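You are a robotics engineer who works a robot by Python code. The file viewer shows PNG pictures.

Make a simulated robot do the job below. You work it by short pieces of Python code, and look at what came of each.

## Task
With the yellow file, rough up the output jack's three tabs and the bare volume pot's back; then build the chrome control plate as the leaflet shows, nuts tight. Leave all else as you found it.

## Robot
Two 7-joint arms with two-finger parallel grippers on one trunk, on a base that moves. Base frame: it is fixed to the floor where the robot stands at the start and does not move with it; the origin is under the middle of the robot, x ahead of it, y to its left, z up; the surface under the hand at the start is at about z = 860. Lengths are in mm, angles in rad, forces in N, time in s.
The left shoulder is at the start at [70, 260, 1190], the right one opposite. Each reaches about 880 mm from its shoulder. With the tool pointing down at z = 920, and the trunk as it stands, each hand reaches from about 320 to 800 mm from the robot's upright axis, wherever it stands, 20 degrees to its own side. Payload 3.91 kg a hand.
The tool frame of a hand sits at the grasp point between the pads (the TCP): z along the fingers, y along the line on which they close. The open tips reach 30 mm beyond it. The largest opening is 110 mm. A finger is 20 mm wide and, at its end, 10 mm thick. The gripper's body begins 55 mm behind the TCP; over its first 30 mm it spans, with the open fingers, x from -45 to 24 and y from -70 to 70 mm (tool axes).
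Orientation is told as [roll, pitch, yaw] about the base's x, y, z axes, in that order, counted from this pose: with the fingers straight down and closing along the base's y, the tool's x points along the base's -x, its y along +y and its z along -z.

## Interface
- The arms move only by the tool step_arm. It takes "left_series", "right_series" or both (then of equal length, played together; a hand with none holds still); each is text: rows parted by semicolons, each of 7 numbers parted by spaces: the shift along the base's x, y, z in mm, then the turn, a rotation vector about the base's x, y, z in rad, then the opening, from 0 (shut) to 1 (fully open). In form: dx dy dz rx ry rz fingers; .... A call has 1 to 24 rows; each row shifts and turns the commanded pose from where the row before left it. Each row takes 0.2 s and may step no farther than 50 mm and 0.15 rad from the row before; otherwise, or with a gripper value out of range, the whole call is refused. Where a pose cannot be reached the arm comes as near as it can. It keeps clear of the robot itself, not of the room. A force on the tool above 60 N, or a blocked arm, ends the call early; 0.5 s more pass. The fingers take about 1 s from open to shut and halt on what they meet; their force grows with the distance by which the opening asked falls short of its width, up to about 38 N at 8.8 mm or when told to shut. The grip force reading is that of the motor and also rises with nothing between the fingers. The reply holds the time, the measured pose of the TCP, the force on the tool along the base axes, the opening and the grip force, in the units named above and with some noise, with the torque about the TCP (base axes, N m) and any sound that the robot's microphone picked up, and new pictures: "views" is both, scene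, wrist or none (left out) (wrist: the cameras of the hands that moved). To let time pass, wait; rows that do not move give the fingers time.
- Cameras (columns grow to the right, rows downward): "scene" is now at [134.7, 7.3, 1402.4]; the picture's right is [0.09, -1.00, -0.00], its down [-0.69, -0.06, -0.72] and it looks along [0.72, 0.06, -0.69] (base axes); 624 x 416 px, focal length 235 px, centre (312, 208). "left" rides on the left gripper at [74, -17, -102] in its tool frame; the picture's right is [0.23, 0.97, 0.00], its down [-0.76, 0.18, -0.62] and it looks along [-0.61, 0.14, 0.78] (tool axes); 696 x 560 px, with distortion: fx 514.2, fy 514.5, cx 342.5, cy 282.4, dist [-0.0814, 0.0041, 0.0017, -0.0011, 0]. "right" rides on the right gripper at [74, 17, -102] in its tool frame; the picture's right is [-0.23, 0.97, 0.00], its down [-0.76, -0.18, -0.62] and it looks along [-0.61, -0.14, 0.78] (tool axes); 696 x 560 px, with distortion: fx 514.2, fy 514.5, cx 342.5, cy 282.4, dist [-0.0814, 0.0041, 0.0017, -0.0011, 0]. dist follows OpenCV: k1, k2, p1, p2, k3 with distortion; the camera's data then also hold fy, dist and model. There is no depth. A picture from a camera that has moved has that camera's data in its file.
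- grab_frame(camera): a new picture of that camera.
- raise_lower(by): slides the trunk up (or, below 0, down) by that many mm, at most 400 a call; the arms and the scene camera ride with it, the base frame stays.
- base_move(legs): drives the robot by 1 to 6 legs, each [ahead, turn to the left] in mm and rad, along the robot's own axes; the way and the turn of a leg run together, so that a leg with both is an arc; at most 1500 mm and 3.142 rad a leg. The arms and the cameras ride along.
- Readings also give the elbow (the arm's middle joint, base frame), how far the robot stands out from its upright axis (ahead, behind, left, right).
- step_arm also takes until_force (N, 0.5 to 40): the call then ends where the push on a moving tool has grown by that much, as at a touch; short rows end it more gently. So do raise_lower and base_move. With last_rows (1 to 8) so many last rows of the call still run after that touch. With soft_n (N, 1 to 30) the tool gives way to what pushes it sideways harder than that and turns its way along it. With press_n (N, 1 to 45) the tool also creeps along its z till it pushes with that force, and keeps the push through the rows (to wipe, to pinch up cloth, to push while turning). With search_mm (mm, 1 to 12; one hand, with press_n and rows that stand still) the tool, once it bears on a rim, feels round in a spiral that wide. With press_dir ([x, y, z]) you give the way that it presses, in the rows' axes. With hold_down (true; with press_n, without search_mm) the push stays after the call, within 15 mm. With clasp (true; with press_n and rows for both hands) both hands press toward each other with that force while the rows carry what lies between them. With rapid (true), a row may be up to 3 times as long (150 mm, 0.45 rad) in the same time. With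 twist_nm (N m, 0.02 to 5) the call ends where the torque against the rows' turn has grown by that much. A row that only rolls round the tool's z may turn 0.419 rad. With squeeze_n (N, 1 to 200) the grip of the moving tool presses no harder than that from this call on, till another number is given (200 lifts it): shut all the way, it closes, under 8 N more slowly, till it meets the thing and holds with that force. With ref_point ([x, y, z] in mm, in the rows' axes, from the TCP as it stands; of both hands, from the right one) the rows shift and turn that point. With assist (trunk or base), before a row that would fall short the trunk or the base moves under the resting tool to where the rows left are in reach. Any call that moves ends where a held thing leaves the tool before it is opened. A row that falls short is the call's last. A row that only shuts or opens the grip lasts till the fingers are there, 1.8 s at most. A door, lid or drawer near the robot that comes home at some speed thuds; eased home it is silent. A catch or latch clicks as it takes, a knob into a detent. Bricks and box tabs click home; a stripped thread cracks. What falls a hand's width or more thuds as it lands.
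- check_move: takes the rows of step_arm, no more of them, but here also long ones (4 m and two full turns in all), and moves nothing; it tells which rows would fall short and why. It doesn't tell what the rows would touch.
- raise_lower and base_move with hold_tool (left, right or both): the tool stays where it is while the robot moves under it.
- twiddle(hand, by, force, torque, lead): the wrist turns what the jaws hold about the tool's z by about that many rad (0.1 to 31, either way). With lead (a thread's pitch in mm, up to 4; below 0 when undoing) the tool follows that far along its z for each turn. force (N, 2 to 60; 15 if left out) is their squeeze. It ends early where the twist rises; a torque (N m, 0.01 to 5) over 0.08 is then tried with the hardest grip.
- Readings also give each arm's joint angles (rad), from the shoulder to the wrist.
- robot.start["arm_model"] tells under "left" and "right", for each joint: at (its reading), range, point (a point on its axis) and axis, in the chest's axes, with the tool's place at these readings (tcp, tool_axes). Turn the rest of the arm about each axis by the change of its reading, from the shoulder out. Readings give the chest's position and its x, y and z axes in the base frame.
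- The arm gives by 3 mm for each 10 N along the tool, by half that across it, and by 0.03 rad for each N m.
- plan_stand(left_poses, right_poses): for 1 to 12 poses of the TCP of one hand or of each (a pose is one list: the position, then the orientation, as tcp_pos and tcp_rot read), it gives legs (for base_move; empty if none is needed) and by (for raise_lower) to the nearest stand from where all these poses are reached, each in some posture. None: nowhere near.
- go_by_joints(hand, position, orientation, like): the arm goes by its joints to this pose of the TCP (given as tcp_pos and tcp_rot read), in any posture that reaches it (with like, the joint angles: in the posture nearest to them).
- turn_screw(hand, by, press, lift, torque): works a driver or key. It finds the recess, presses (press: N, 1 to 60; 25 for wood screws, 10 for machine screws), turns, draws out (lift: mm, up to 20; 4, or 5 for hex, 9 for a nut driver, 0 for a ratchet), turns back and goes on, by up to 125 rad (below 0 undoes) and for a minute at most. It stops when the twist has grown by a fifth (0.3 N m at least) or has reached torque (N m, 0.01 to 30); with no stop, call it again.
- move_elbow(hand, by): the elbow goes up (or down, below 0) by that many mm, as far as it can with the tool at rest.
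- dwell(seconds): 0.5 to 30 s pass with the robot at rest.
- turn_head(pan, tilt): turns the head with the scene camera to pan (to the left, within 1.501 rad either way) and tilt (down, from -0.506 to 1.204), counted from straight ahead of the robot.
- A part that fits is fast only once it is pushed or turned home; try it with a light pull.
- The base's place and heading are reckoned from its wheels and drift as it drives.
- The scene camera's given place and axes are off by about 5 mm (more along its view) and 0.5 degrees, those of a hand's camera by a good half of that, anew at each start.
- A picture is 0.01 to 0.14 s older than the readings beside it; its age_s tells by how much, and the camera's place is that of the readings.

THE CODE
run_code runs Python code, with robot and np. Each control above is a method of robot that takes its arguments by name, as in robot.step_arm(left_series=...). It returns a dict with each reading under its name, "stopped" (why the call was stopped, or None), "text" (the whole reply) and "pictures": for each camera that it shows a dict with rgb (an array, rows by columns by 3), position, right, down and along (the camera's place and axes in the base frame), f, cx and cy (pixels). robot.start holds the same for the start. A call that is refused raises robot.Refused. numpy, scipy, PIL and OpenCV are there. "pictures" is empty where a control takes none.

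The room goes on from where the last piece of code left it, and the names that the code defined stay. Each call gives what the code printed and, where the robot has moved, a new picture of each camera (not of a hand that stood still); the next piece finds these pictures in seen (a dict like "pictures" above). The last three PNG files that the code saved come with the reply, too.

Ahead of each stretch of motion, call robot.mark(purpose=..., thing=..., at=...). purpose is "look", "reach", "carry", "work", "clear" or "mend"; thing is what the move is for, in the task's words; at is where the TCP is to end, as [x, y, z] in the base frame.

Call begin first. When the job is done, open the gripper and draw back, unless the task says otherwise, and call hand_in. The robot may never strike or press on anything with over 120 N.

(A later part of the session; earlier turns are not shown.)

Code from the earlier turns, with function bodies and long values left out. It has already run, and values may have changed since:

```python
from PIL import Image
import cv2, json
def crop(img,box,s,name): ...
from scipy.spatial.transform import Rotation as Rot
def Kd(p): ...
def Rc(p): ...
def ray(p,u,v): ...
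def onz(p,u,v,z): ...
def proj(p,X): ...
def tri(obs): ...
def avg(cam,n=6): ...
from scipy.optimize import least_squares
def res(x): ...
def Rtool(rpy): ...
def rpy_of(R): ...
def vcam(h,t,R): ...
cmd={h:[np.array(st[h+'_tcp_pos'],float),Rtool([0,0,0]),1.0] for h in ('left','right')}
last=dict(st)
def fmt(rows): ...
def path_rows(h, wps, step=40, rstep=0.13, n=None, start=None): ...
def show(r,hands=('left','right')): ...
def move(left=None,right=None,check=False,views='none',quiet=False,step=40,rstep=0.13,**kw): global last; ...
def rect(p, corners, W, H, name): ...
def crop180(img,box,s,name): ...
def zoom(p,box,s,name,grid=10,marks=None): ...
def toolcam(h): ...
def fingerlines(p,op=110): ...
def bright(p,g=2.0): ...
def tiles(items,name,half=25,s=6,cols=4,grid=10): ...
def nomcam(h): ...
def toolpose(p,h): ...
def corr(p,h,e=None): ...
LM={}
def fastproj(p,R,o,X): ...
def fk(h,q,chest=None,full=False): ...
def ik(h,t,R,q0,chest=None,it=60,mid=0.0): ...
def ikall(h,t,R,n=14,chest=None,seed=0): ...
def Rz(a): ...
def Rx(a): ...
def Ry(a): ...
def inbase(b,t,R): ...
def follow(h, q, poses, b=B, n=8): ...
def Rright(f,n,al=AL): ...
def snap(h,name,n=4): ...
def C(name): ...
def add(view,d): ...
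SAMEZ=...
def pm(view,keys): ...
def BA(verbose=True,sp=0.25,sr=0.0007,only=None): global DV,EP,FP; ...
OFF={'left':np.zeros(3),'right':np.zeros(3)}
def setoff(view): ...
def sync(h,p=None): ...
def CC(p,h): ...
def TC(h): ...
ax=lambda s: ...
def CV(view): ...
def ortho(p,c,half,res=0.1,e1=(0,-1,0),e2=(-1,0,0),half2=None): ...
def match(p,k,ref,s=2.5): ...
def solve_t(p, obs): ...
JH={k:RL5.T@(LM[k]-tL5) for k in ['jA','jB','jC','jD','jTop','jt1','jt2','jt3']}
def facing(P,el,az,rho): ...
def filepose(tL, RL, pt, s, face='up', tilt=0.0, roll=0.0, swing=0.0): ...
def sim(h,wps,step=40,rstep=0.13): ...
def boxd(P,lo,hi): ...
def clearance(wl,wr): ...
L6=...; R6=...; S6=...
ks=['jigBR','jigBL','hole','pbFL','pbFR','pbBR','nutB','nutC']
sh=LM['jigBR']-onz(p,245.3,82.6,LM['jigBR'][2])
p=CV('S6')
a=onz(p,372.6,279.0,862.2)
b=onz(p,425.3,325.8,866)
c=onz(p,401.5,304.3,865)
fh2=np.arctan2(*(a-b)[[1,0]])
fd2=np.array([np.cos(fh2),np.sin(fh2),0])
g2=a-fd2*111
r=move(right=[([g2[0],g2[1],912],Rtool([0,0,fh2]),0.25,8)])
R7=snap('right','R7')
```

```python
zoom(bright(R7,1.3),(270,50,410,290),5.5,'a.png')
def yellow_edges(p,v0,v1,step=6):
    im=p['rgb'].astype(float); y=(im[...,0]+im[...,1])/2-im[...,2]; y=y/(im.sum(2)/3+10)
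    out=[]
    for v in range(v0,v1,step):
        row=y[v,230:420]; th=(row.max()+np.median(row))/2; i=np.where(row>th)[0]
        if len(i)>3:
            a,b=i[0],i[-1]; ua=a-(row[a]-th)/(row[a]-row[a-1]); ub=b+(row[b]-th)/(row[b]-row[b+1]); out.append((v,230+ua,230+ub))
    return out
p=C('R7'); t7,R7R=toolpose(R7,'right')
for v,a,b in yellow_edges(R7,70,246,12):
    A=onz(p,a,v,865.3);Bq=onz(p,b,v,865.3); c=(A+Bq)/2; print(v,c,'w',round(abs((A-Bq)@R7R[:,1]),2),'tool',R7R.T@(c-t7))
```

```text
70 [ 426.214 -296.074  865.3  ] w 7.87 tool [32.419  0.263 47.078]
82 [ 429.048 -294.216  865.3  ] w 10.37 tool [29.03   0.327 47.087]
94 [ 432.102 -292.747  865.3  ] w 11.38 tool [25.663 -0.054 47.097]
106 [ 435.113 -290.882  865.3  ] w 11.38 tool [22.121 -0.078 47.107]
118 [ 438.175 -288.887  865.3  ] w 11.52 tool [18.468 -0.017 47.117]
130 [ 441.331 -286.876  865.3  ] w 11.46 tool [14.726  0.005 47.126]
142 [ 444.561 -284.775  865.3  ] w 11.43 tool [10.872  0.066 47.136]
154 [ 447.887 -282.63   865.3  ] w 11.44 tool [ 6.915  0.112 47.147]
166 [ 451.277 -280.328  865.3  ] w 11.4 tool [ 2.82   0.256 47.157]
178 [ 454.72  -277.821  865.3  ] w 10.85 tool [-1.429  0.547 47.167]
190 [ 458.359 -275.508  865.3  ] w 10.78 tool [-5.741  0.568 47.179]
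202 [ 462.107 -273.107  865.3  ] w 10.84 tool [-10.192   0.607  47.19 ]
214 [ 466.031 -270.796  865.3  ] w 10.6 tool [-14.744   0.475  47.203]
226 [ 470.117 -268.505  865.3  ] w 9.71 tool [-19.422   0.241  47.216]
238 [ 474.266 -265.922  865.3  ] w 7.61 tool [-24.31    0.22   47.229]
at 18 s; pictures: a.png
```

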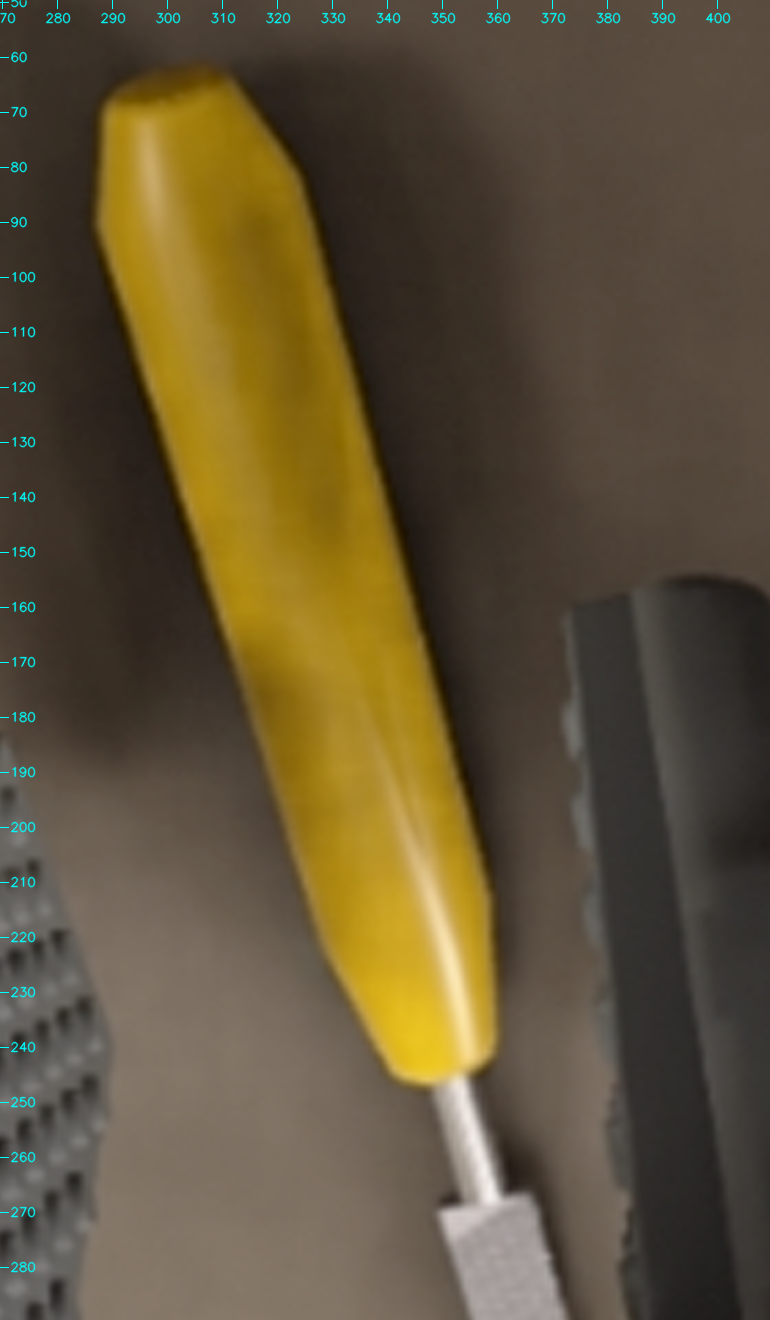

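```python
def rows_call(h,rows,**kw):
    r=robot.step_arm(**{h+'_series':fmt(rows)},views='none',**kw); last.update(r); show(r,[h]); return r
OFF['right']=np.zeros(3); sync('right',R7)
RR8=Rtool([0,0,0.566]); t8=t7+R7R@np.array([2.0,0.2,0]); t8[2]=893.5
r=move(right=[(t8,RR8,0.18,2)],quiet=True)
r=rows_call('right',[[0,0,-0.8,0,0,0,0.18]]*8,until_force=2.5)
R8=snap('right','R8')
```

```text
t 21.0 stopped: stopped in row 6 (right hand): the force on the tool changed by as much as was asked; the commanded pose now lies on the row's line, as far along as the tool got
  right pos [452.0, -277.8, 890.0] rot [0.003, 0.006, 0.569] F [0.8, -0.6, 1.3] T [0.01, -0.02, 0.0] open 20.2 gf 0.2 q [1.84, 0.438, -2.128, 2.372, -1.087, -0.126, 2.634]
  * right joints allow a turn about the tool's z of [0.349, -5.585]
  * stopped in row 6 (right hand) the force on the tool changed by as much as was asked; the commanded pose now lies on the row's line, as far along as the tool got
R8 tool [ 452.025 -278.961  890.511] [0.002 0.005 0.569]
at 21 s; pictures: scene, right
```

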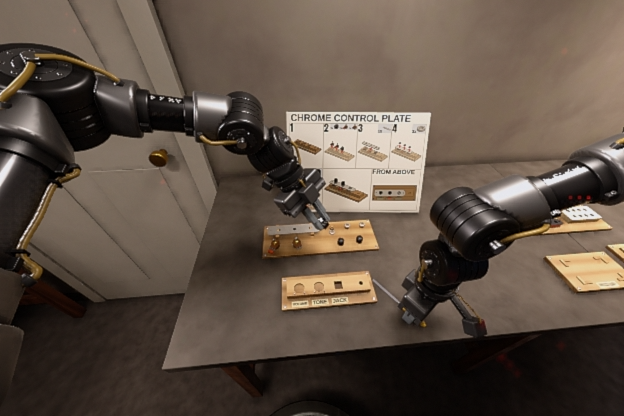

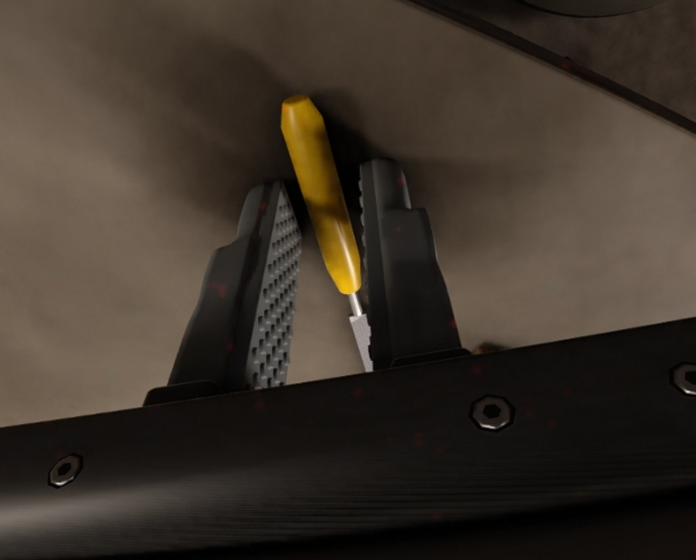

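```python
r=rows_call('right',[[0,0,0,0,0,0,0]])
R9=snap('right','R9')
r=rows_call('right',[[0,0,10,0,0,0,0]]*2)
R10=snap('right','R10');S10=snap('scene','S10')
a=zoom(bright(R9,1.5),(250,80,400,310),4,None);b=zoom(bright(R10,1.5),(250,80,400,310),4,None)
Image.fromarray(np.hstack([a,b])).save('a.png')
zoom(S10,(350,255,450,345),8,'b.png')
```

```text
t 22.5 stopped: None
  right pos [450.0, -277.7, 890.0] rot [0.001, 0.004, 0.569] F [0.8, 1.1, 0.9] T [-0.03, 0.0, 0.02] open 8.8 gf 37.2 q [1.838, 0.438, -2.129, 2.374, -1.087, -0.129, 2.637]
  * left_mean force [0.2, 0.13, -0.29]
  * right_mean force [0.18, -0.19, 0.61]
  * right joints allow a turn about the tool's z of [0.349, -5.585]
R9 tool [ 450.856 -278.253  889.729] [0.001 0.003 0.571]
t 23.3 stopped: None
  right pos [451.2, -279.1, 910.7] rot [0.002, 0.004, 0.572] F [0.8, 0.7, -0.8] T [0.01, 0.01, -0.02] open 8.8 gf 38.1 q [1.888, 0.447, -2.103, 2.4, -1.096, -0.075, 2.658]
  * right joints allow a turn about the tool's z of [0.349, -5.585]
R10 tool [ 450.978 -278.982  910.248] [0.003 0.004 0.571]
at 23 s; pictures: scene, right, a.png, b.png
```

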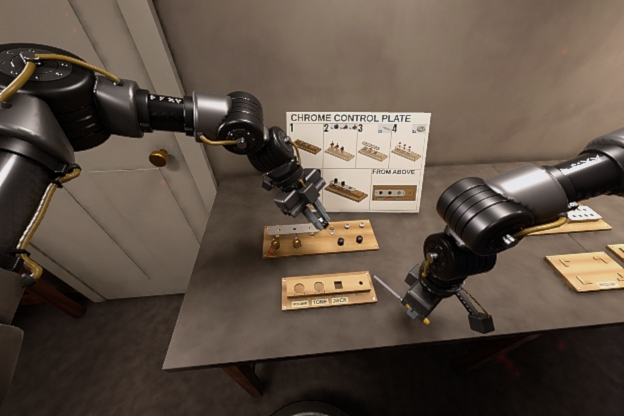

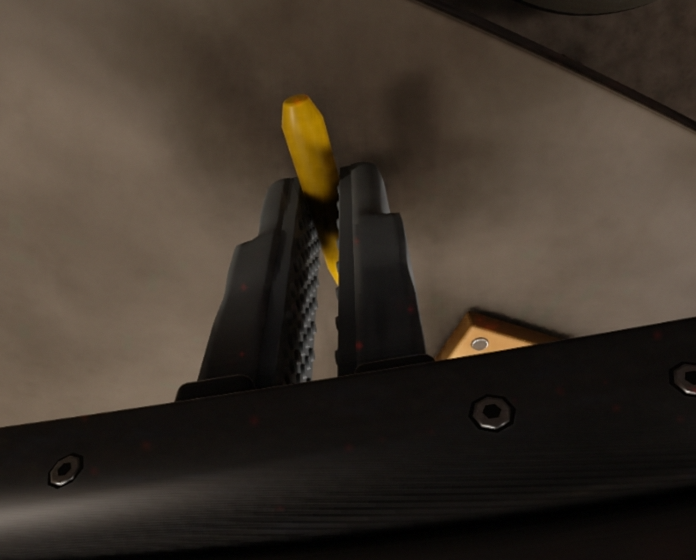

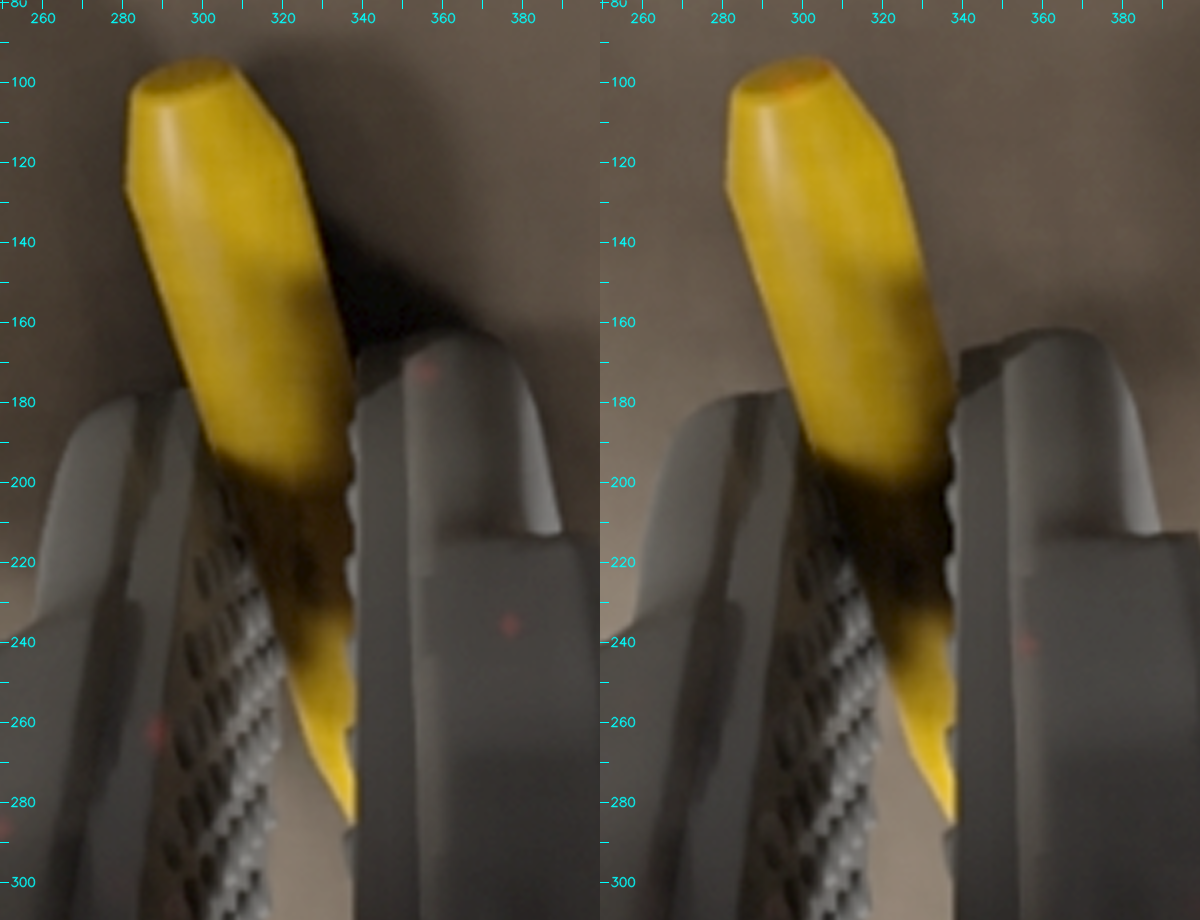

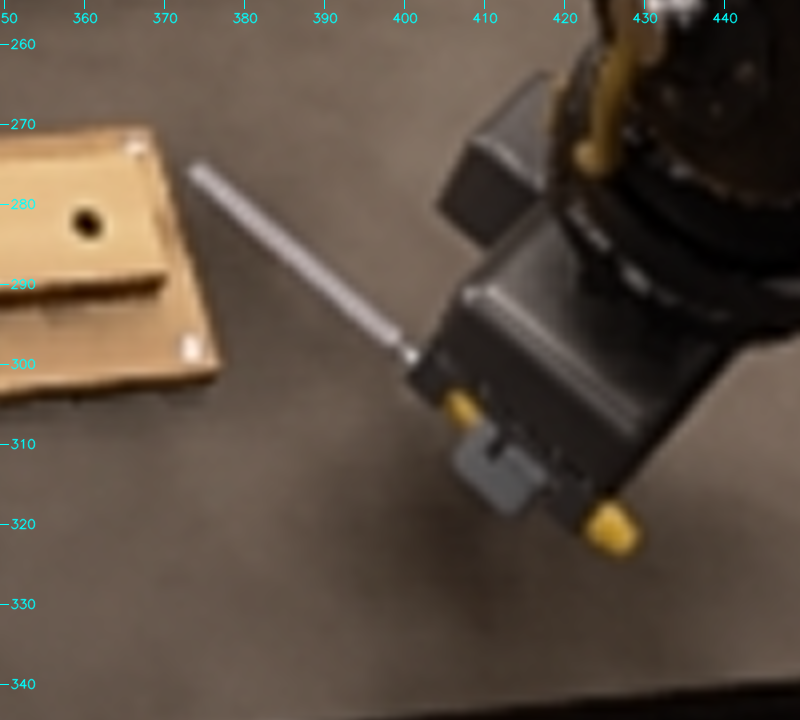

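```python
def ymask(p):
    im=p['rgb'].astype(np.float32); return np.clip(((im[...,0]+im[...,1])/2-im[...,2])/(im.sum(2)/3+5)-0.5,0,0.5)*2
def hstate(p):
    m=ymask(p); out=[]
    # end silhouette: top edge per column; side edges per row
    top=[np.sum(1-m[80:112,u])+80 for u in range(290,304)]
    le=[np.sum(1-m[v,260:300])+260 for v in range(130,150)]
    fr=[np.sum(m[255:300,u])+255 for u in range(330,336)]
    return np.round([np.mean(top),np.mean(le),np.mean(fr)],2)
print(hstate(R8),hstate(R9),hstate(R10))
p=corr(S10,'scene'); print(proj(p,[[546.8,-219.4,862.2],[546.8,-219.4,882.2]]))
r=robot.dwell(seconds=2); show(r,['right'])
R11=snap('right','R11');S11=snap('scene','S11'); print(hstate(R11))
a=zoom(bright(R10,1.5),(250,80,400,310),4,None);b=zoom(bright(R11,1.5),(250,80,400,310),4,None)
Image.fromarray(np.hstack([a,b])).save('a.png')
a=zoom(S10,(360,265,410,305),12,None);b=zoom(S11,(360,265,410,305),12,None)
Image.fromarray(np.hstack([a,b])).save('b.png')
```

```text
[ 95.87 283.33 279.72] [ 96.   284.08 277.22] [ 96.03 285.31 276.54]
[[372.384 278.924]
 [373.835 274.761]]
t 25.3 stopped: None
  right pos [451.3, -279.0, 910.3] rot [0.003, 0.006, 0.568] F [-0.9, -0.3, -1.0] T [-0.01, 0.03, 0.02] open 8.8 gf 38.4 q [1.888, 0.447, -2.103, 2.4, -1.096, -0.075, 2.658]
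  * left_mean force [0.0, -0.01, -0.1]
  * right_mean force [-0.17, -0.09, -0.23]
R11 tool [ 451.022 -278.98   909.909] [0.004 0.004 0.571]
[ 95.98 285.25 276.45]
at 25 s; pictures: scene, a.png, b.png
```

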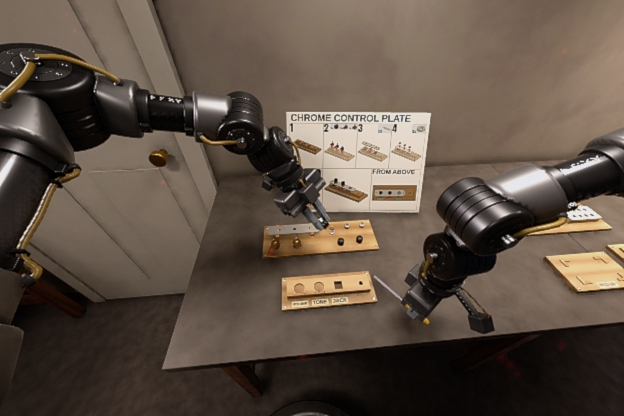

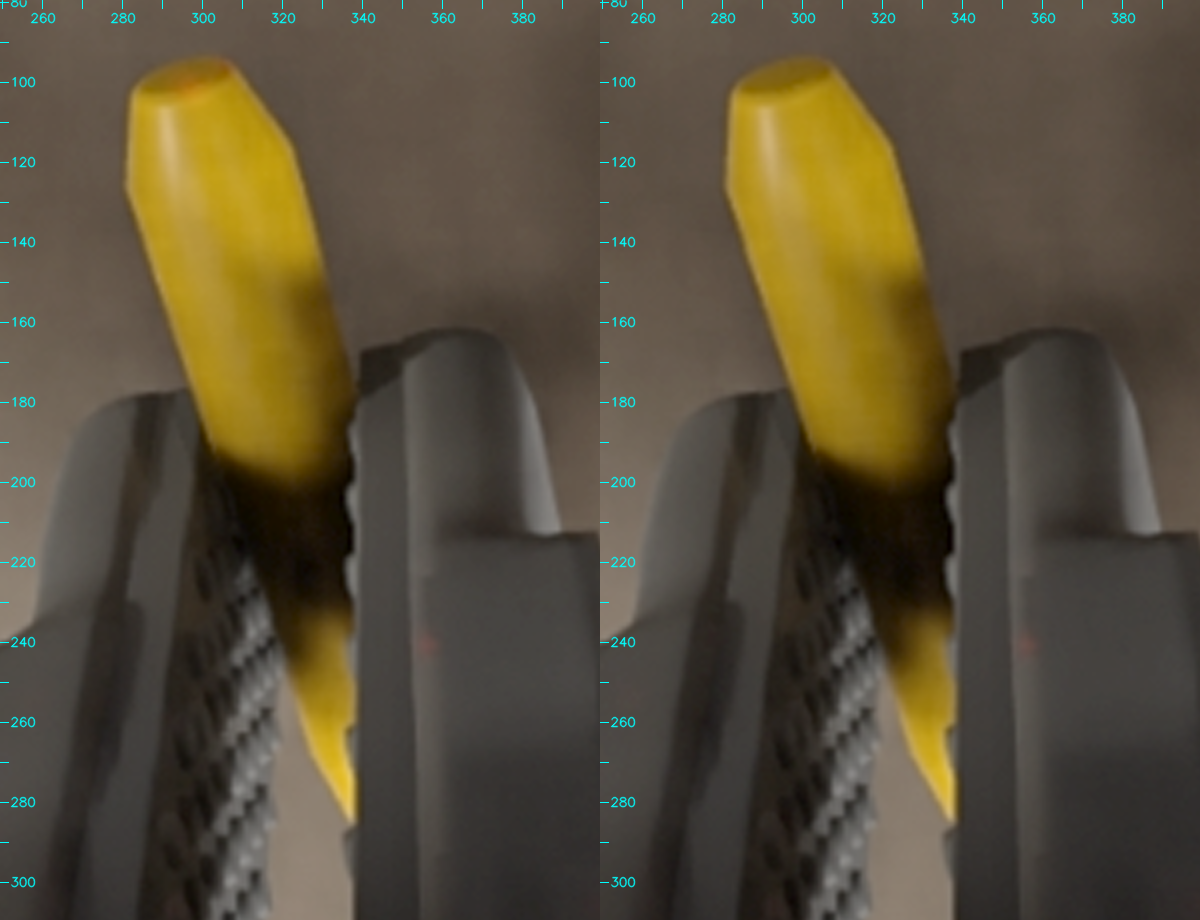

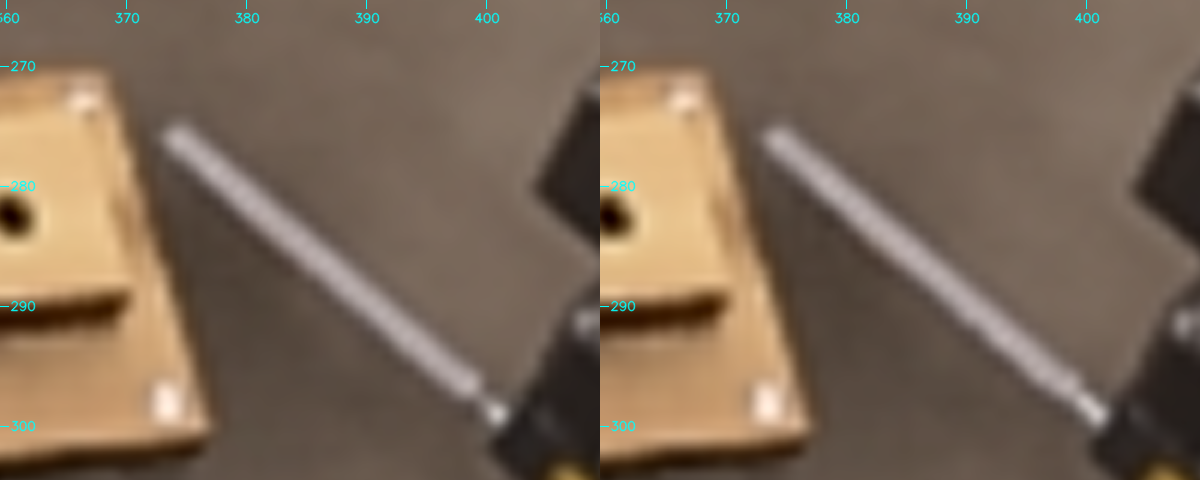

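```python
p=C('R7'); h1=onz(p,349.2,269.5,864.7);h2=onz(p,366.3,266.5,864.7); heel2=(h1+h2)/2; print(heel2,np.linalg.norm(heel2-[546.7,-219,862.2]))
tg=np.array([451.3,-278.8,890.1]);Rg=Rtool([0.002,0.004,0.571])
FH=Rg.T@(heel2-tg);FT=Rg.T@(np.array([546.7,-219,862.2])-tg);print(FH,FT)
FH[1]=FT[1]=0; fT=(FT-FH)/np.linalg.norm(FT-FH); nT=np.cross([0,1,0],fT); nT*=np.sign(nT[2]); print(fT,nT)
RPTS=np.array([FH+fT*s for s in np.linspace(-72,73,30)]+[[x,y,z] for x in(-10,10) for y in(-16,16) for z in(30,15,0,-20)]+[[x,y,-55] for x in(-45,24) for y in(-70,0,70)])
cmd['right']=[tg+[0,0,20],Rtool([0.003,0.004,0.571]),0.0]
tLF,RLF=facing([490,0,1085],0.2,-0.1,np.radians(295))
tRF,RRF=filepose(tLF,RLF,[-42,0,14],28)
wl=[(tLF,RLF,0,20)]; wr=[(cmd['right'][0]+[0,0,15],None,0,1),(tRF,RRF,0,19)]
c=clearance(wl,wr);print(c)
# lowest point of the file's tip on the way
rb,_=path_rows('right',wr);pp,RRr=cmd['right'][:2]
for x in rb[:8]:
    pp=pp+x[:3];RRr=Rot.from_rotvec(x[3:6]).as_matrix()@RRr; print(np.round(pp+RRr@FT),end='')
rc=move(left=wl,right=wr,check=True)
if min(c)>15 and 'every row' in rc['text']:
    robot.mark(purpose='carry',thing='output jack and yellow file, together for filing',at=tRF.tolist())
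    r=move(left=wl,right=wr)
    L12=snap('left','L12');R12=snap('right','R12');S12=snap('scene','S12')
    print(r['left_elbow'],r['right_elbow'],tLF,rpy_of(RLF),tRF,rpy_of(RRF),hstate(R12))
```

```text
[ 485.567 -258.492  864.7  ] 72.8223968451836
[-39.908  -1.485  25.238] [-112.697   -1.303   27.447]
[-1.    0.    0.03] [ 0.03 -0.    1.  ]
[151, 135, 120, 105, 90, 77, 64, 53, 42, 33, 25, 19, 17, 17, 18, 19, 19, 20, 20, 21]
[ 546. -218.  897.][ 552. -208.  912.][ 557. -199.  926.][ 563. -191.  941.][ 568. -183.  955.][ 574. -176.  970.][ 579. -169.  984.][ 584. -164.  998.]every row is in reach
t 30.2 stopped: None
  left pos [622.3, -90.2, 1074.8] rot [1.123, -1.096, -3.036] F [-0.2, -0.3, -0.3] T [-0.01, 0.0, 0.0] open 16.8 gf 37.9 q [1.501, 0.696, -1.681, 1.888, -0.143, 0.449, 0.927]
  right pos [533.5, -106.7, 1073.9] rot [1.807, -0.417, -0.429] F [-0.4, 0.6, 0.0] T [0.04, -0.04, -0.01] open 8.8 gf 38.4 q [1.122, 0.759, -1.665, 2.232, 0.321, 0.087, 2.217]
  * left joints allow a turn about the tool's z of [4.189, -2.094]
  * right joints allow a turn about the tool's z of [0.698, -5.236]
L12 tool [ 623.412  -91.374 1076.006] [ 1.121 -1.097 -3.036]
R12 tool [ 533.844 -107.248 1074.795] [ 1.806 -0.418 -0.429]
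[596.3, 381.9, 1166.6] [360.6, -569.1, 1059.0] [ 622.757  -92.741 1074.364] [ 1.124 -1.094 -3.039] [ 534.814 -106.418 1075.681] [ 1.804 -0.42  -0.425] [ 94.31 284.91 275.13]
at 30 s; pictures: scene, right, left
```

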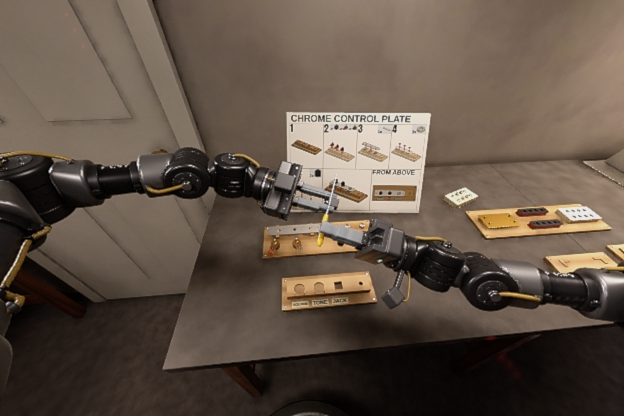

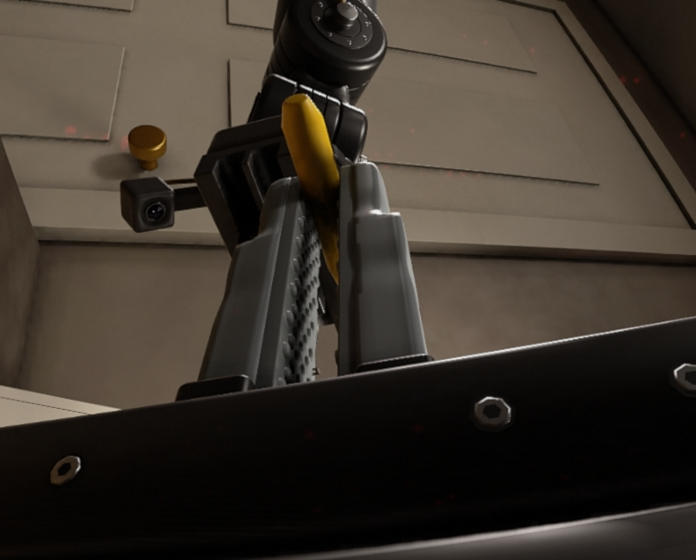

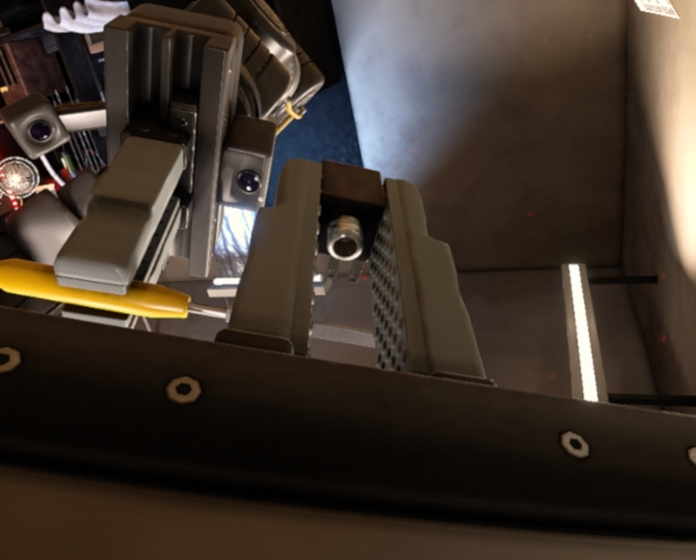

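```python
def filepts(tR,RR):
    s=np.cross(fT,nT); L=np.linalg.norm(FT-FH)
    blade=np.array([FH+3*s,FH+3*s+fT*L,FH-3*s+fT*L,FH-3*s,FH+3*s]); axis=np.array([FH+nT*1.05-fT*72,FH+nT*1.05])
    return tR+blade@RR.T,tR+axis@RR.T
tl,Rl=toolpose(L12,'left');tr,Rr=toolpose(R12,'right')
b,a=filepts(tr,Rr); p=C('L12')
print('file in left frame',(b-tl)@Rl)
fing=[tr+np.array([[10,s*5.2,0],[10,s*5.2,30],[-10,s*5.2,30],[-10,s*5.2,0]])@Rr.T for s in(-1,1)]
zoom(bright(L12,1.5),(0,200,480,390),3.2,'a.png',grid=20,marks=[proj(p,b),proj(p,a)]+[proj(p,f) for f in fing])
p=corr(S12,'scene')
zoom(S12,(280,165,370,255),11,'b.png',marks=[proj(p,b),proj(p,a)]+[proj(p,tl+Rl@JH[k]) for k in ('jt1','jt2','jt3')])
a=zoom(bright(R11,1.5),(250,80,400,310),4,None);b=zoom(bright(R12,1.5),(250,80,400,310),4,None)
Image.fromarray(np.hstack([a,b])).save('c.png')
```

```text
file in left frame [[-43.43  -29.704  17.218]
 [-43.569  43.118  17.482]
 [-37.569  43.129  17.475]
 [-37.43  -29.692  17.212]
 [-43.43  -29.704  17.218]]
at 30 s; pictures: a.png, b.png, c.png
```

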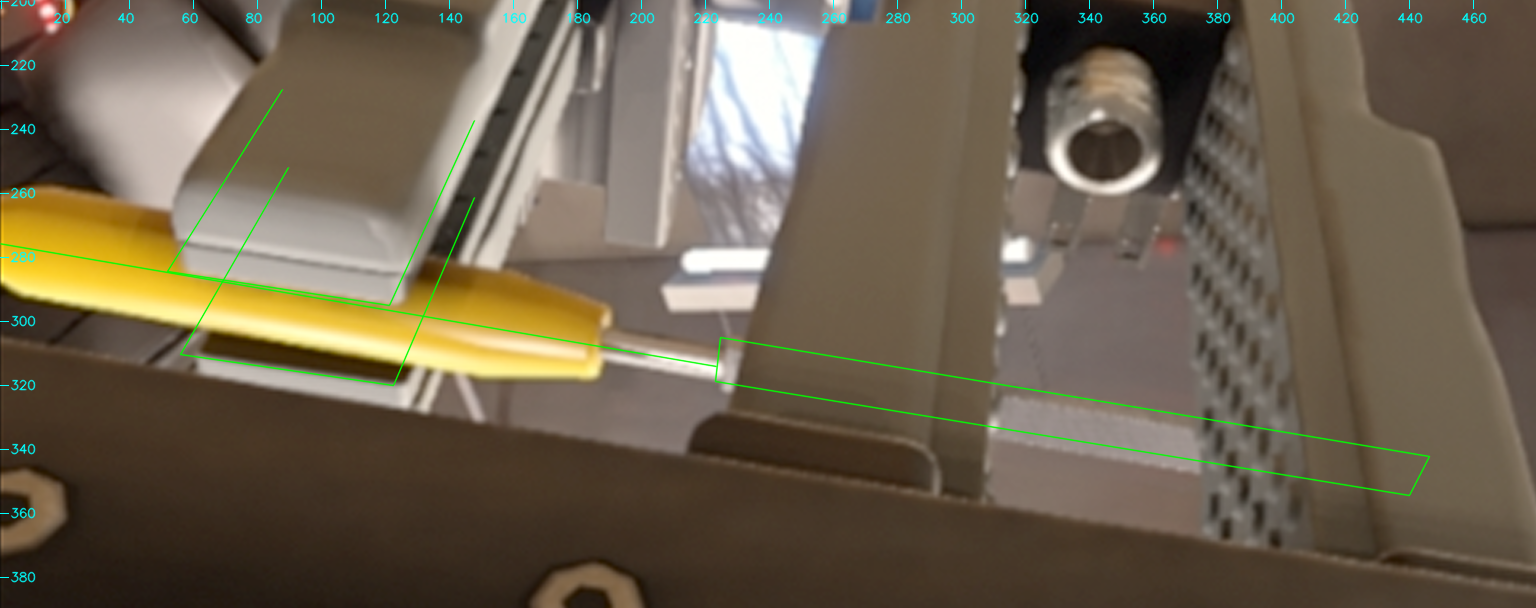

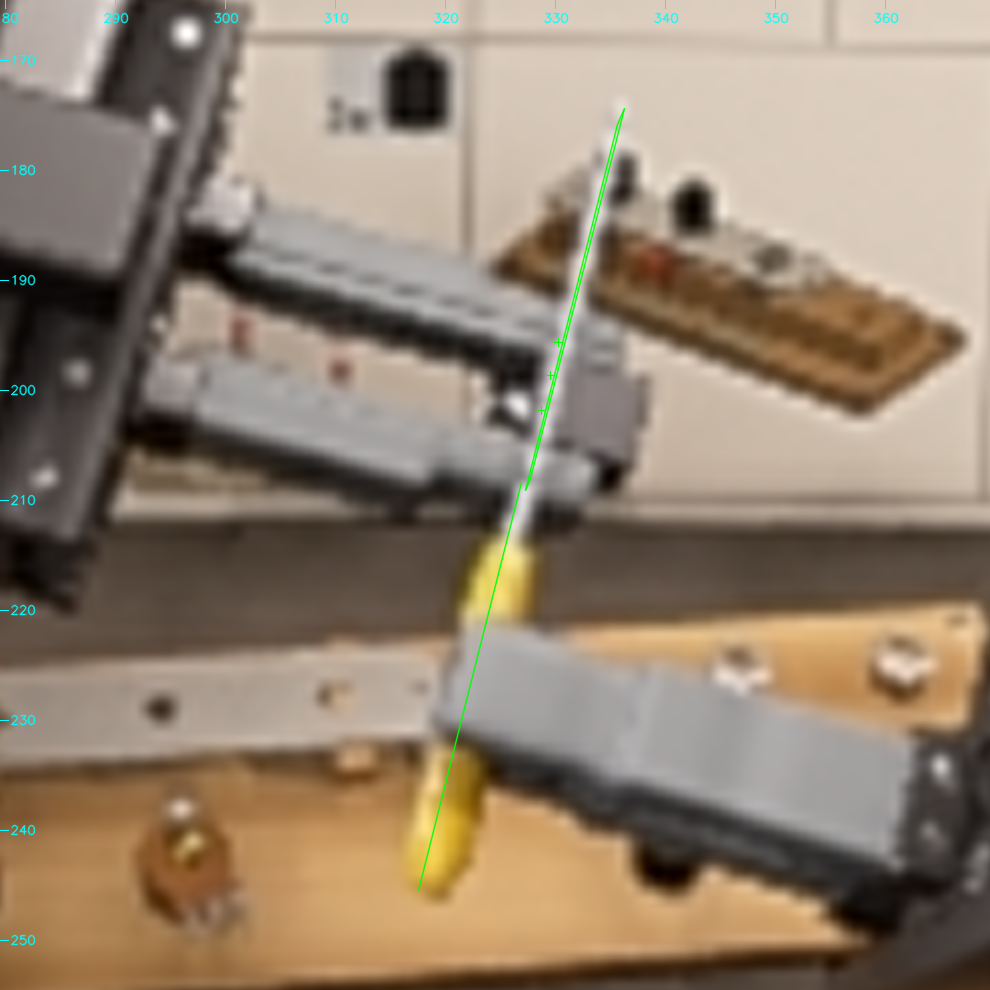

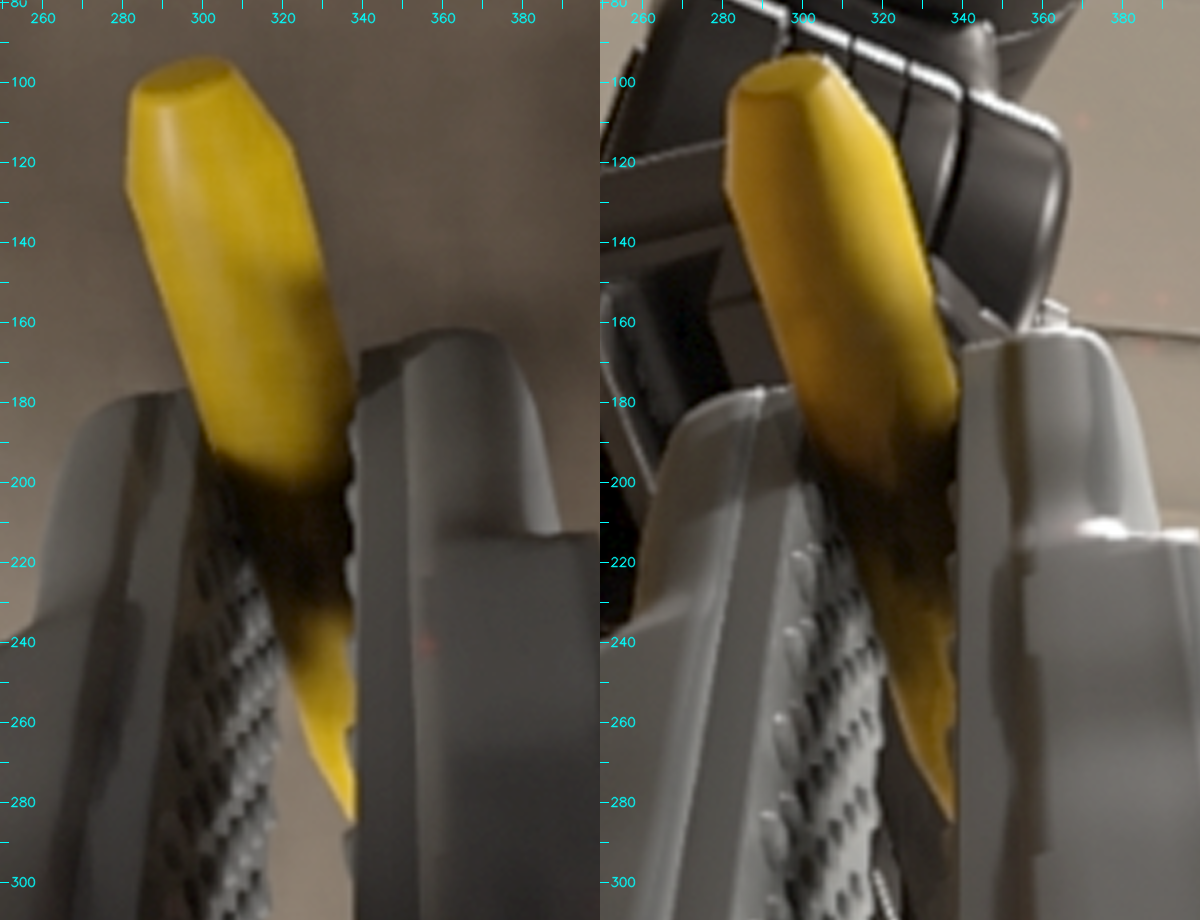

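```python
Lref=avg('left',12)
zoom(bright(Lref,1.5),(295,245,395,360),11,'a.png')
zoom(bright(Lref,1.3),(0,245,240,335),6,'b.png')
Sref=avg('scene',12)
zoom(Sref,(310,168,345,250),14,'c.png',grid=5)
```

```text
at 30 s; pictures: a.png, b.png, c.png
```

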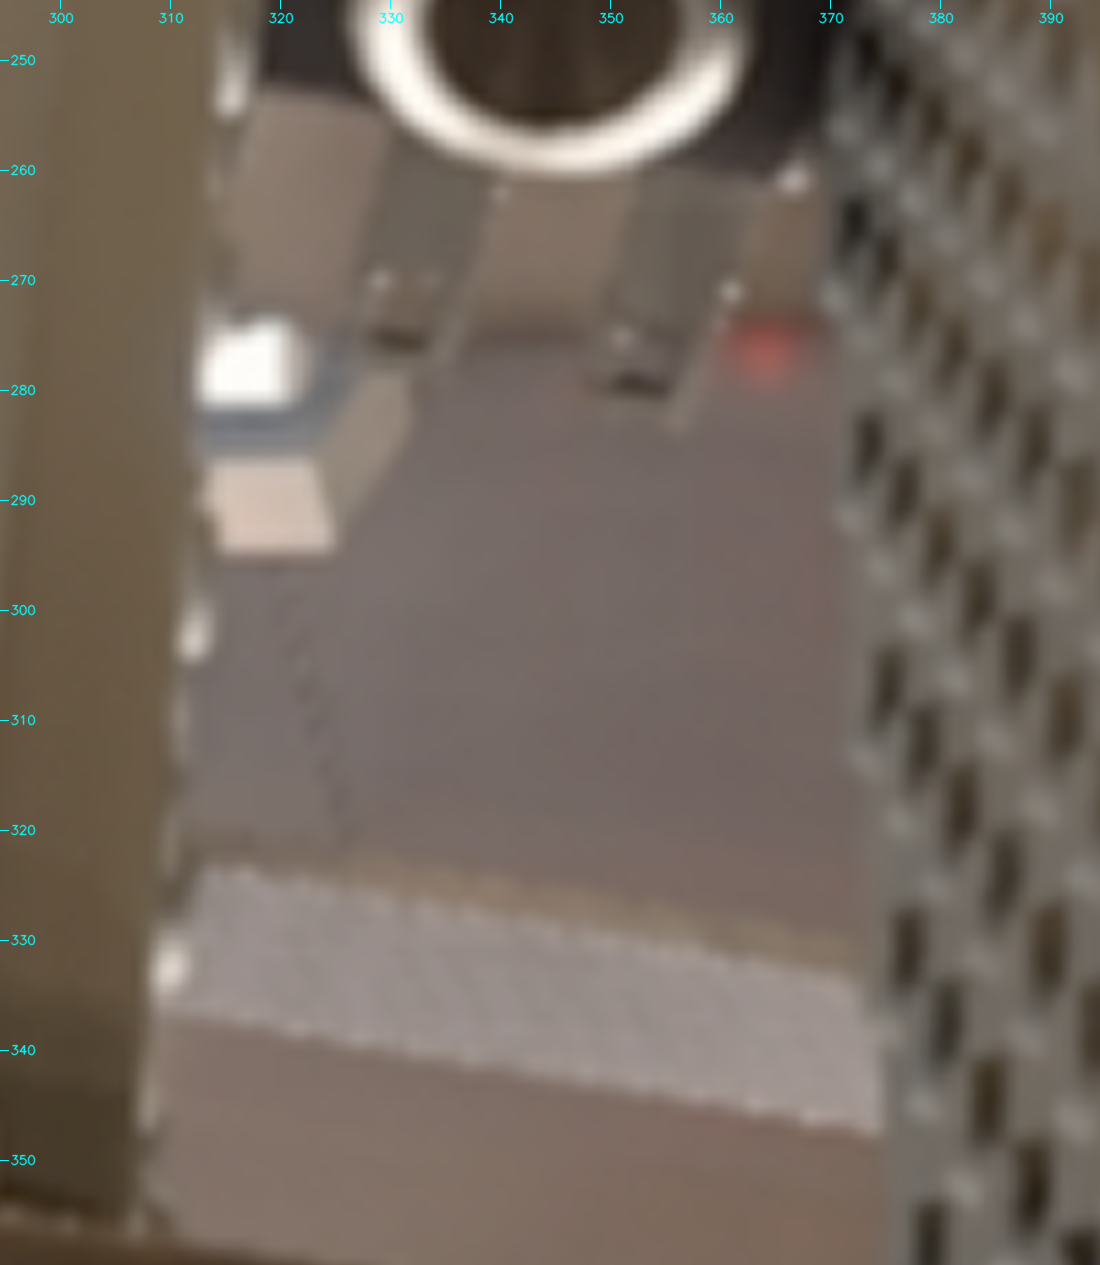

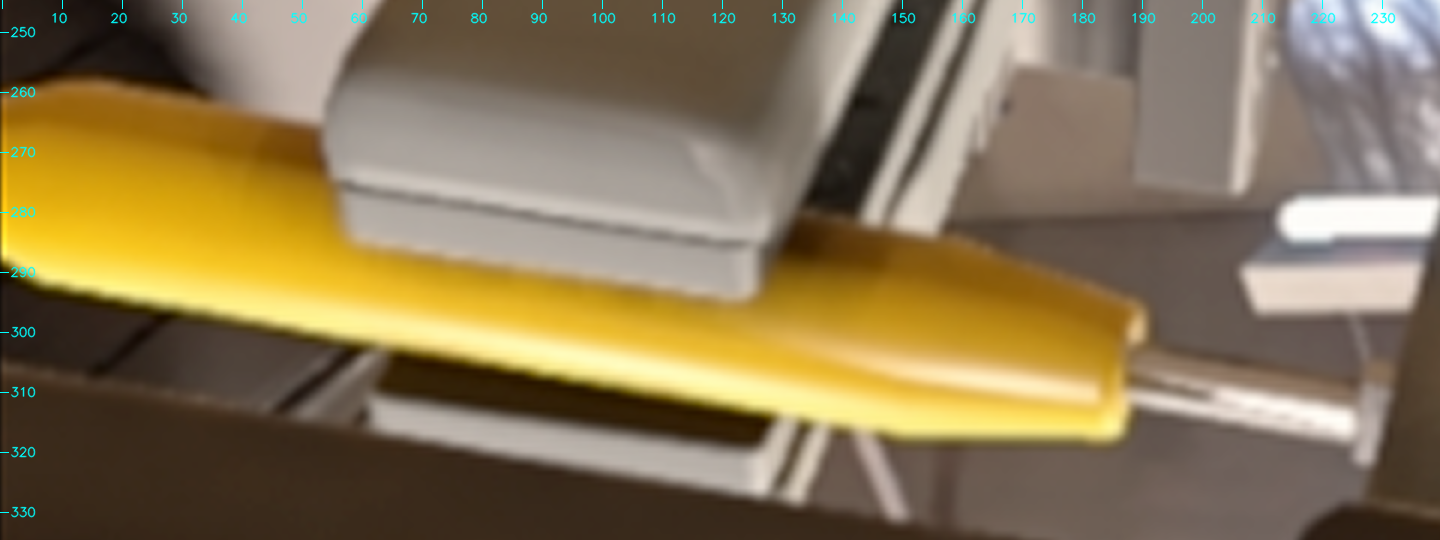

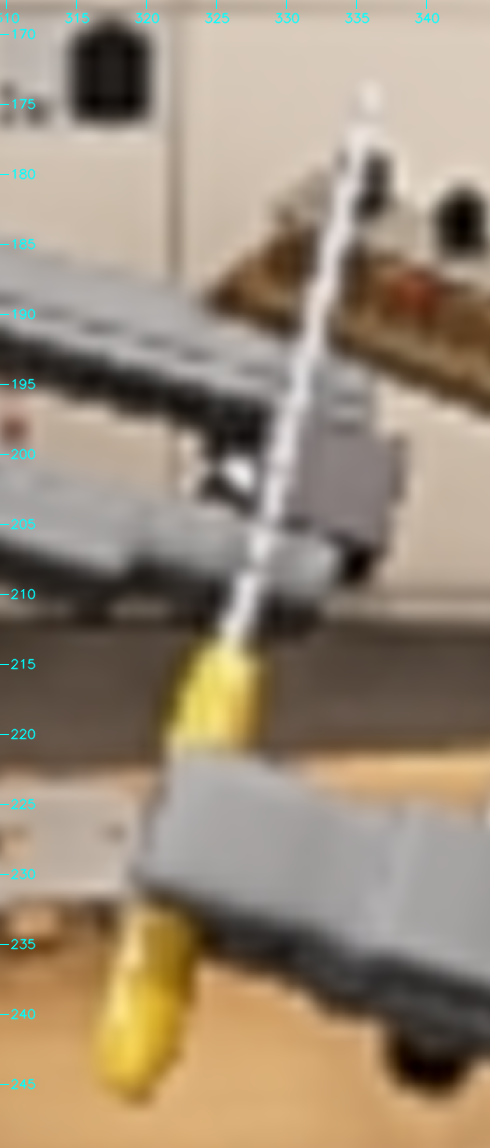

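```python
tcl=TC('left'); Rcl,ocl=Rc(tcl),np.array(tcl['position'])
def PL(X): return fastproj(tcl,Rcl,ocl,np.array(X,float))
tl,Rl=toolpose(L12,'left');tr,Rr=toolpose(R12,'right')
trel0=Rl.T@(tr-tl); Rrel0=Rl.T@Rr; print(trel0, RLF.T@(tRF-tLF), RLF.T@(np.array(r['right_tcp_pos'])-np.array(r['left_tcp_pos'])) if 0 else '')
ps=corr(S12,'scene')
axL=[(25,277.6),(45,281.0),(135,297.4),(150,300.0),(207,310.4),(320,329.0),(370,337.8)]
axS=[(334.8,179.5),(333.2,186),(331.3,193),(329.6,200),(326.4,212),(324.6,219),(320.6,235),(319.2,241)]
fc={(10,-1):(58.5,284.5),(-10,-1):(124.5,295.2),(10,1):(61.5,309.8),(-10,1):(125,320)}
def linedist(q,pts):
    out=[]
    for pt in pts:
        i=np.argsort(np.linalg.norm(q-pt,axis=1))[:2]; i.sort(); d=q[i[1]]-q[i[0]]; d/=np.linalg.norm(d); e=np.array(pt)-q[i[0]]; out.append(d[0]*e[1]-d[1]*e[0])
    return np.array(out)
def res(x,rep=False):
    t=trel0+x[:3]; R=cv2.Rodrigues(x[3:6])[0]@Rrel0
    s=np.linspace(-40,115,32); A=np.stack([-s,x[8]*s,x[6]+x[7]*s],1)@R.T+t
    e1=linedist(PL(A),axL); e2=linedist(proj(ps,tl+A@Rl.T),axS)-x[9]
    e3=np.array([PL(t+R@np.array([k[0]*0.976,k[1]*(4.4+0.84),29.9]))[0]-v for k,v in fc.items()])
    if rep: print(e1,e2,e3.ravel()); print('axis in left frame',A[[0,15,31]])
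    return np.r_[e1/0.3,e2/0.25,e3.ravel()/0.7,x[:3]/1.2,x[3:6]/0.002,(x[6]-24.6)/0.5,x[8]/0.002,x[9]/0.5]
s_=least_squares(res,np.r_[np.zeros(6),24.6,0.05,0,0]);x=s_.x;res(x,True);print(x,np.sqrt(np.diag(np.linalg.inv(s_.jac.T@s_.jac))))
```

```text
[-40.327 -70.44   41.084] [-42.    -68.655  38.015] 
[-0.186 -0.351  0.131  0.101  0.554 -0.299 -0.014] [ 0.138  0.165  0.023  0.075 -0.114 -0.159 -0.151 -0.052] [-1.059 -0.138  0.314 -0.519 -0.205  0.494  0.94  -0.092]
axis in left frame [[ -40.753 -108.671   17.454]
 [ -41.098  -33.631   17.517]
 [ -41.467   46.411   17.584]]
[-0.579  0.969  0.813 -0.     0.     0.002 24.423  0.033  0.001 -0.3  ] [0.516 0.257 0.525 0.002 0.002 0.002 0.154 0.003 0.002 0.319]
at 30 s; pictures: none, as the robot has not moved
```

```python
RL=Rl.copy()
def lrows(rows,op=0):
    return [np.r_[RL@np.array(x[:3],float),RL@np.array(x[3:6],float) if len(x)>3 else np.zeros(3),op] for x in rows]
def fl(r,h='right'):
    k=h+'_mean force' if h+'_mean force' in r else h+'_force'
    return np.round(RL.T@np.array(r[k]),2)
robot.mark(purpose='work',thing="output jack's three tabs, with the yellow file",at=(tRF+RL@np.array([25,0,0])).tolist())
r=rows_call('right',lrows([[8,0,-4.3,0.004,0,0],[10,0,0],[7,0,0]]))
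L13=snap('left','L13')
zoom(bright(L13,1.5),(295,235,395,325),10,'a.png',marks=[PL([[x,y,12.5] for y in(-9,9)]) for x in(-13,-19)])
```

```text
t 31.2 stopped: None
  right pos [549.0, -101.0, 1052.7] rot [1.809, -0.417, -0.429] F [-0.7, -0.1, -0.2] T [-0.01, 0.03, 0.02] open 8.8 gf 38.8 q [1.117, 0.724, -1.698, 2.162, 0.349, 0.127, 2.208]
  * right joints allow a turn about the tool's z of [0.698, -5.236]
L13 tool [ 622.379  -89.775 1075.173] [ 1.126 -1.096 -3.04 ]
at 31 s; pictures: scene, right, a.png
```

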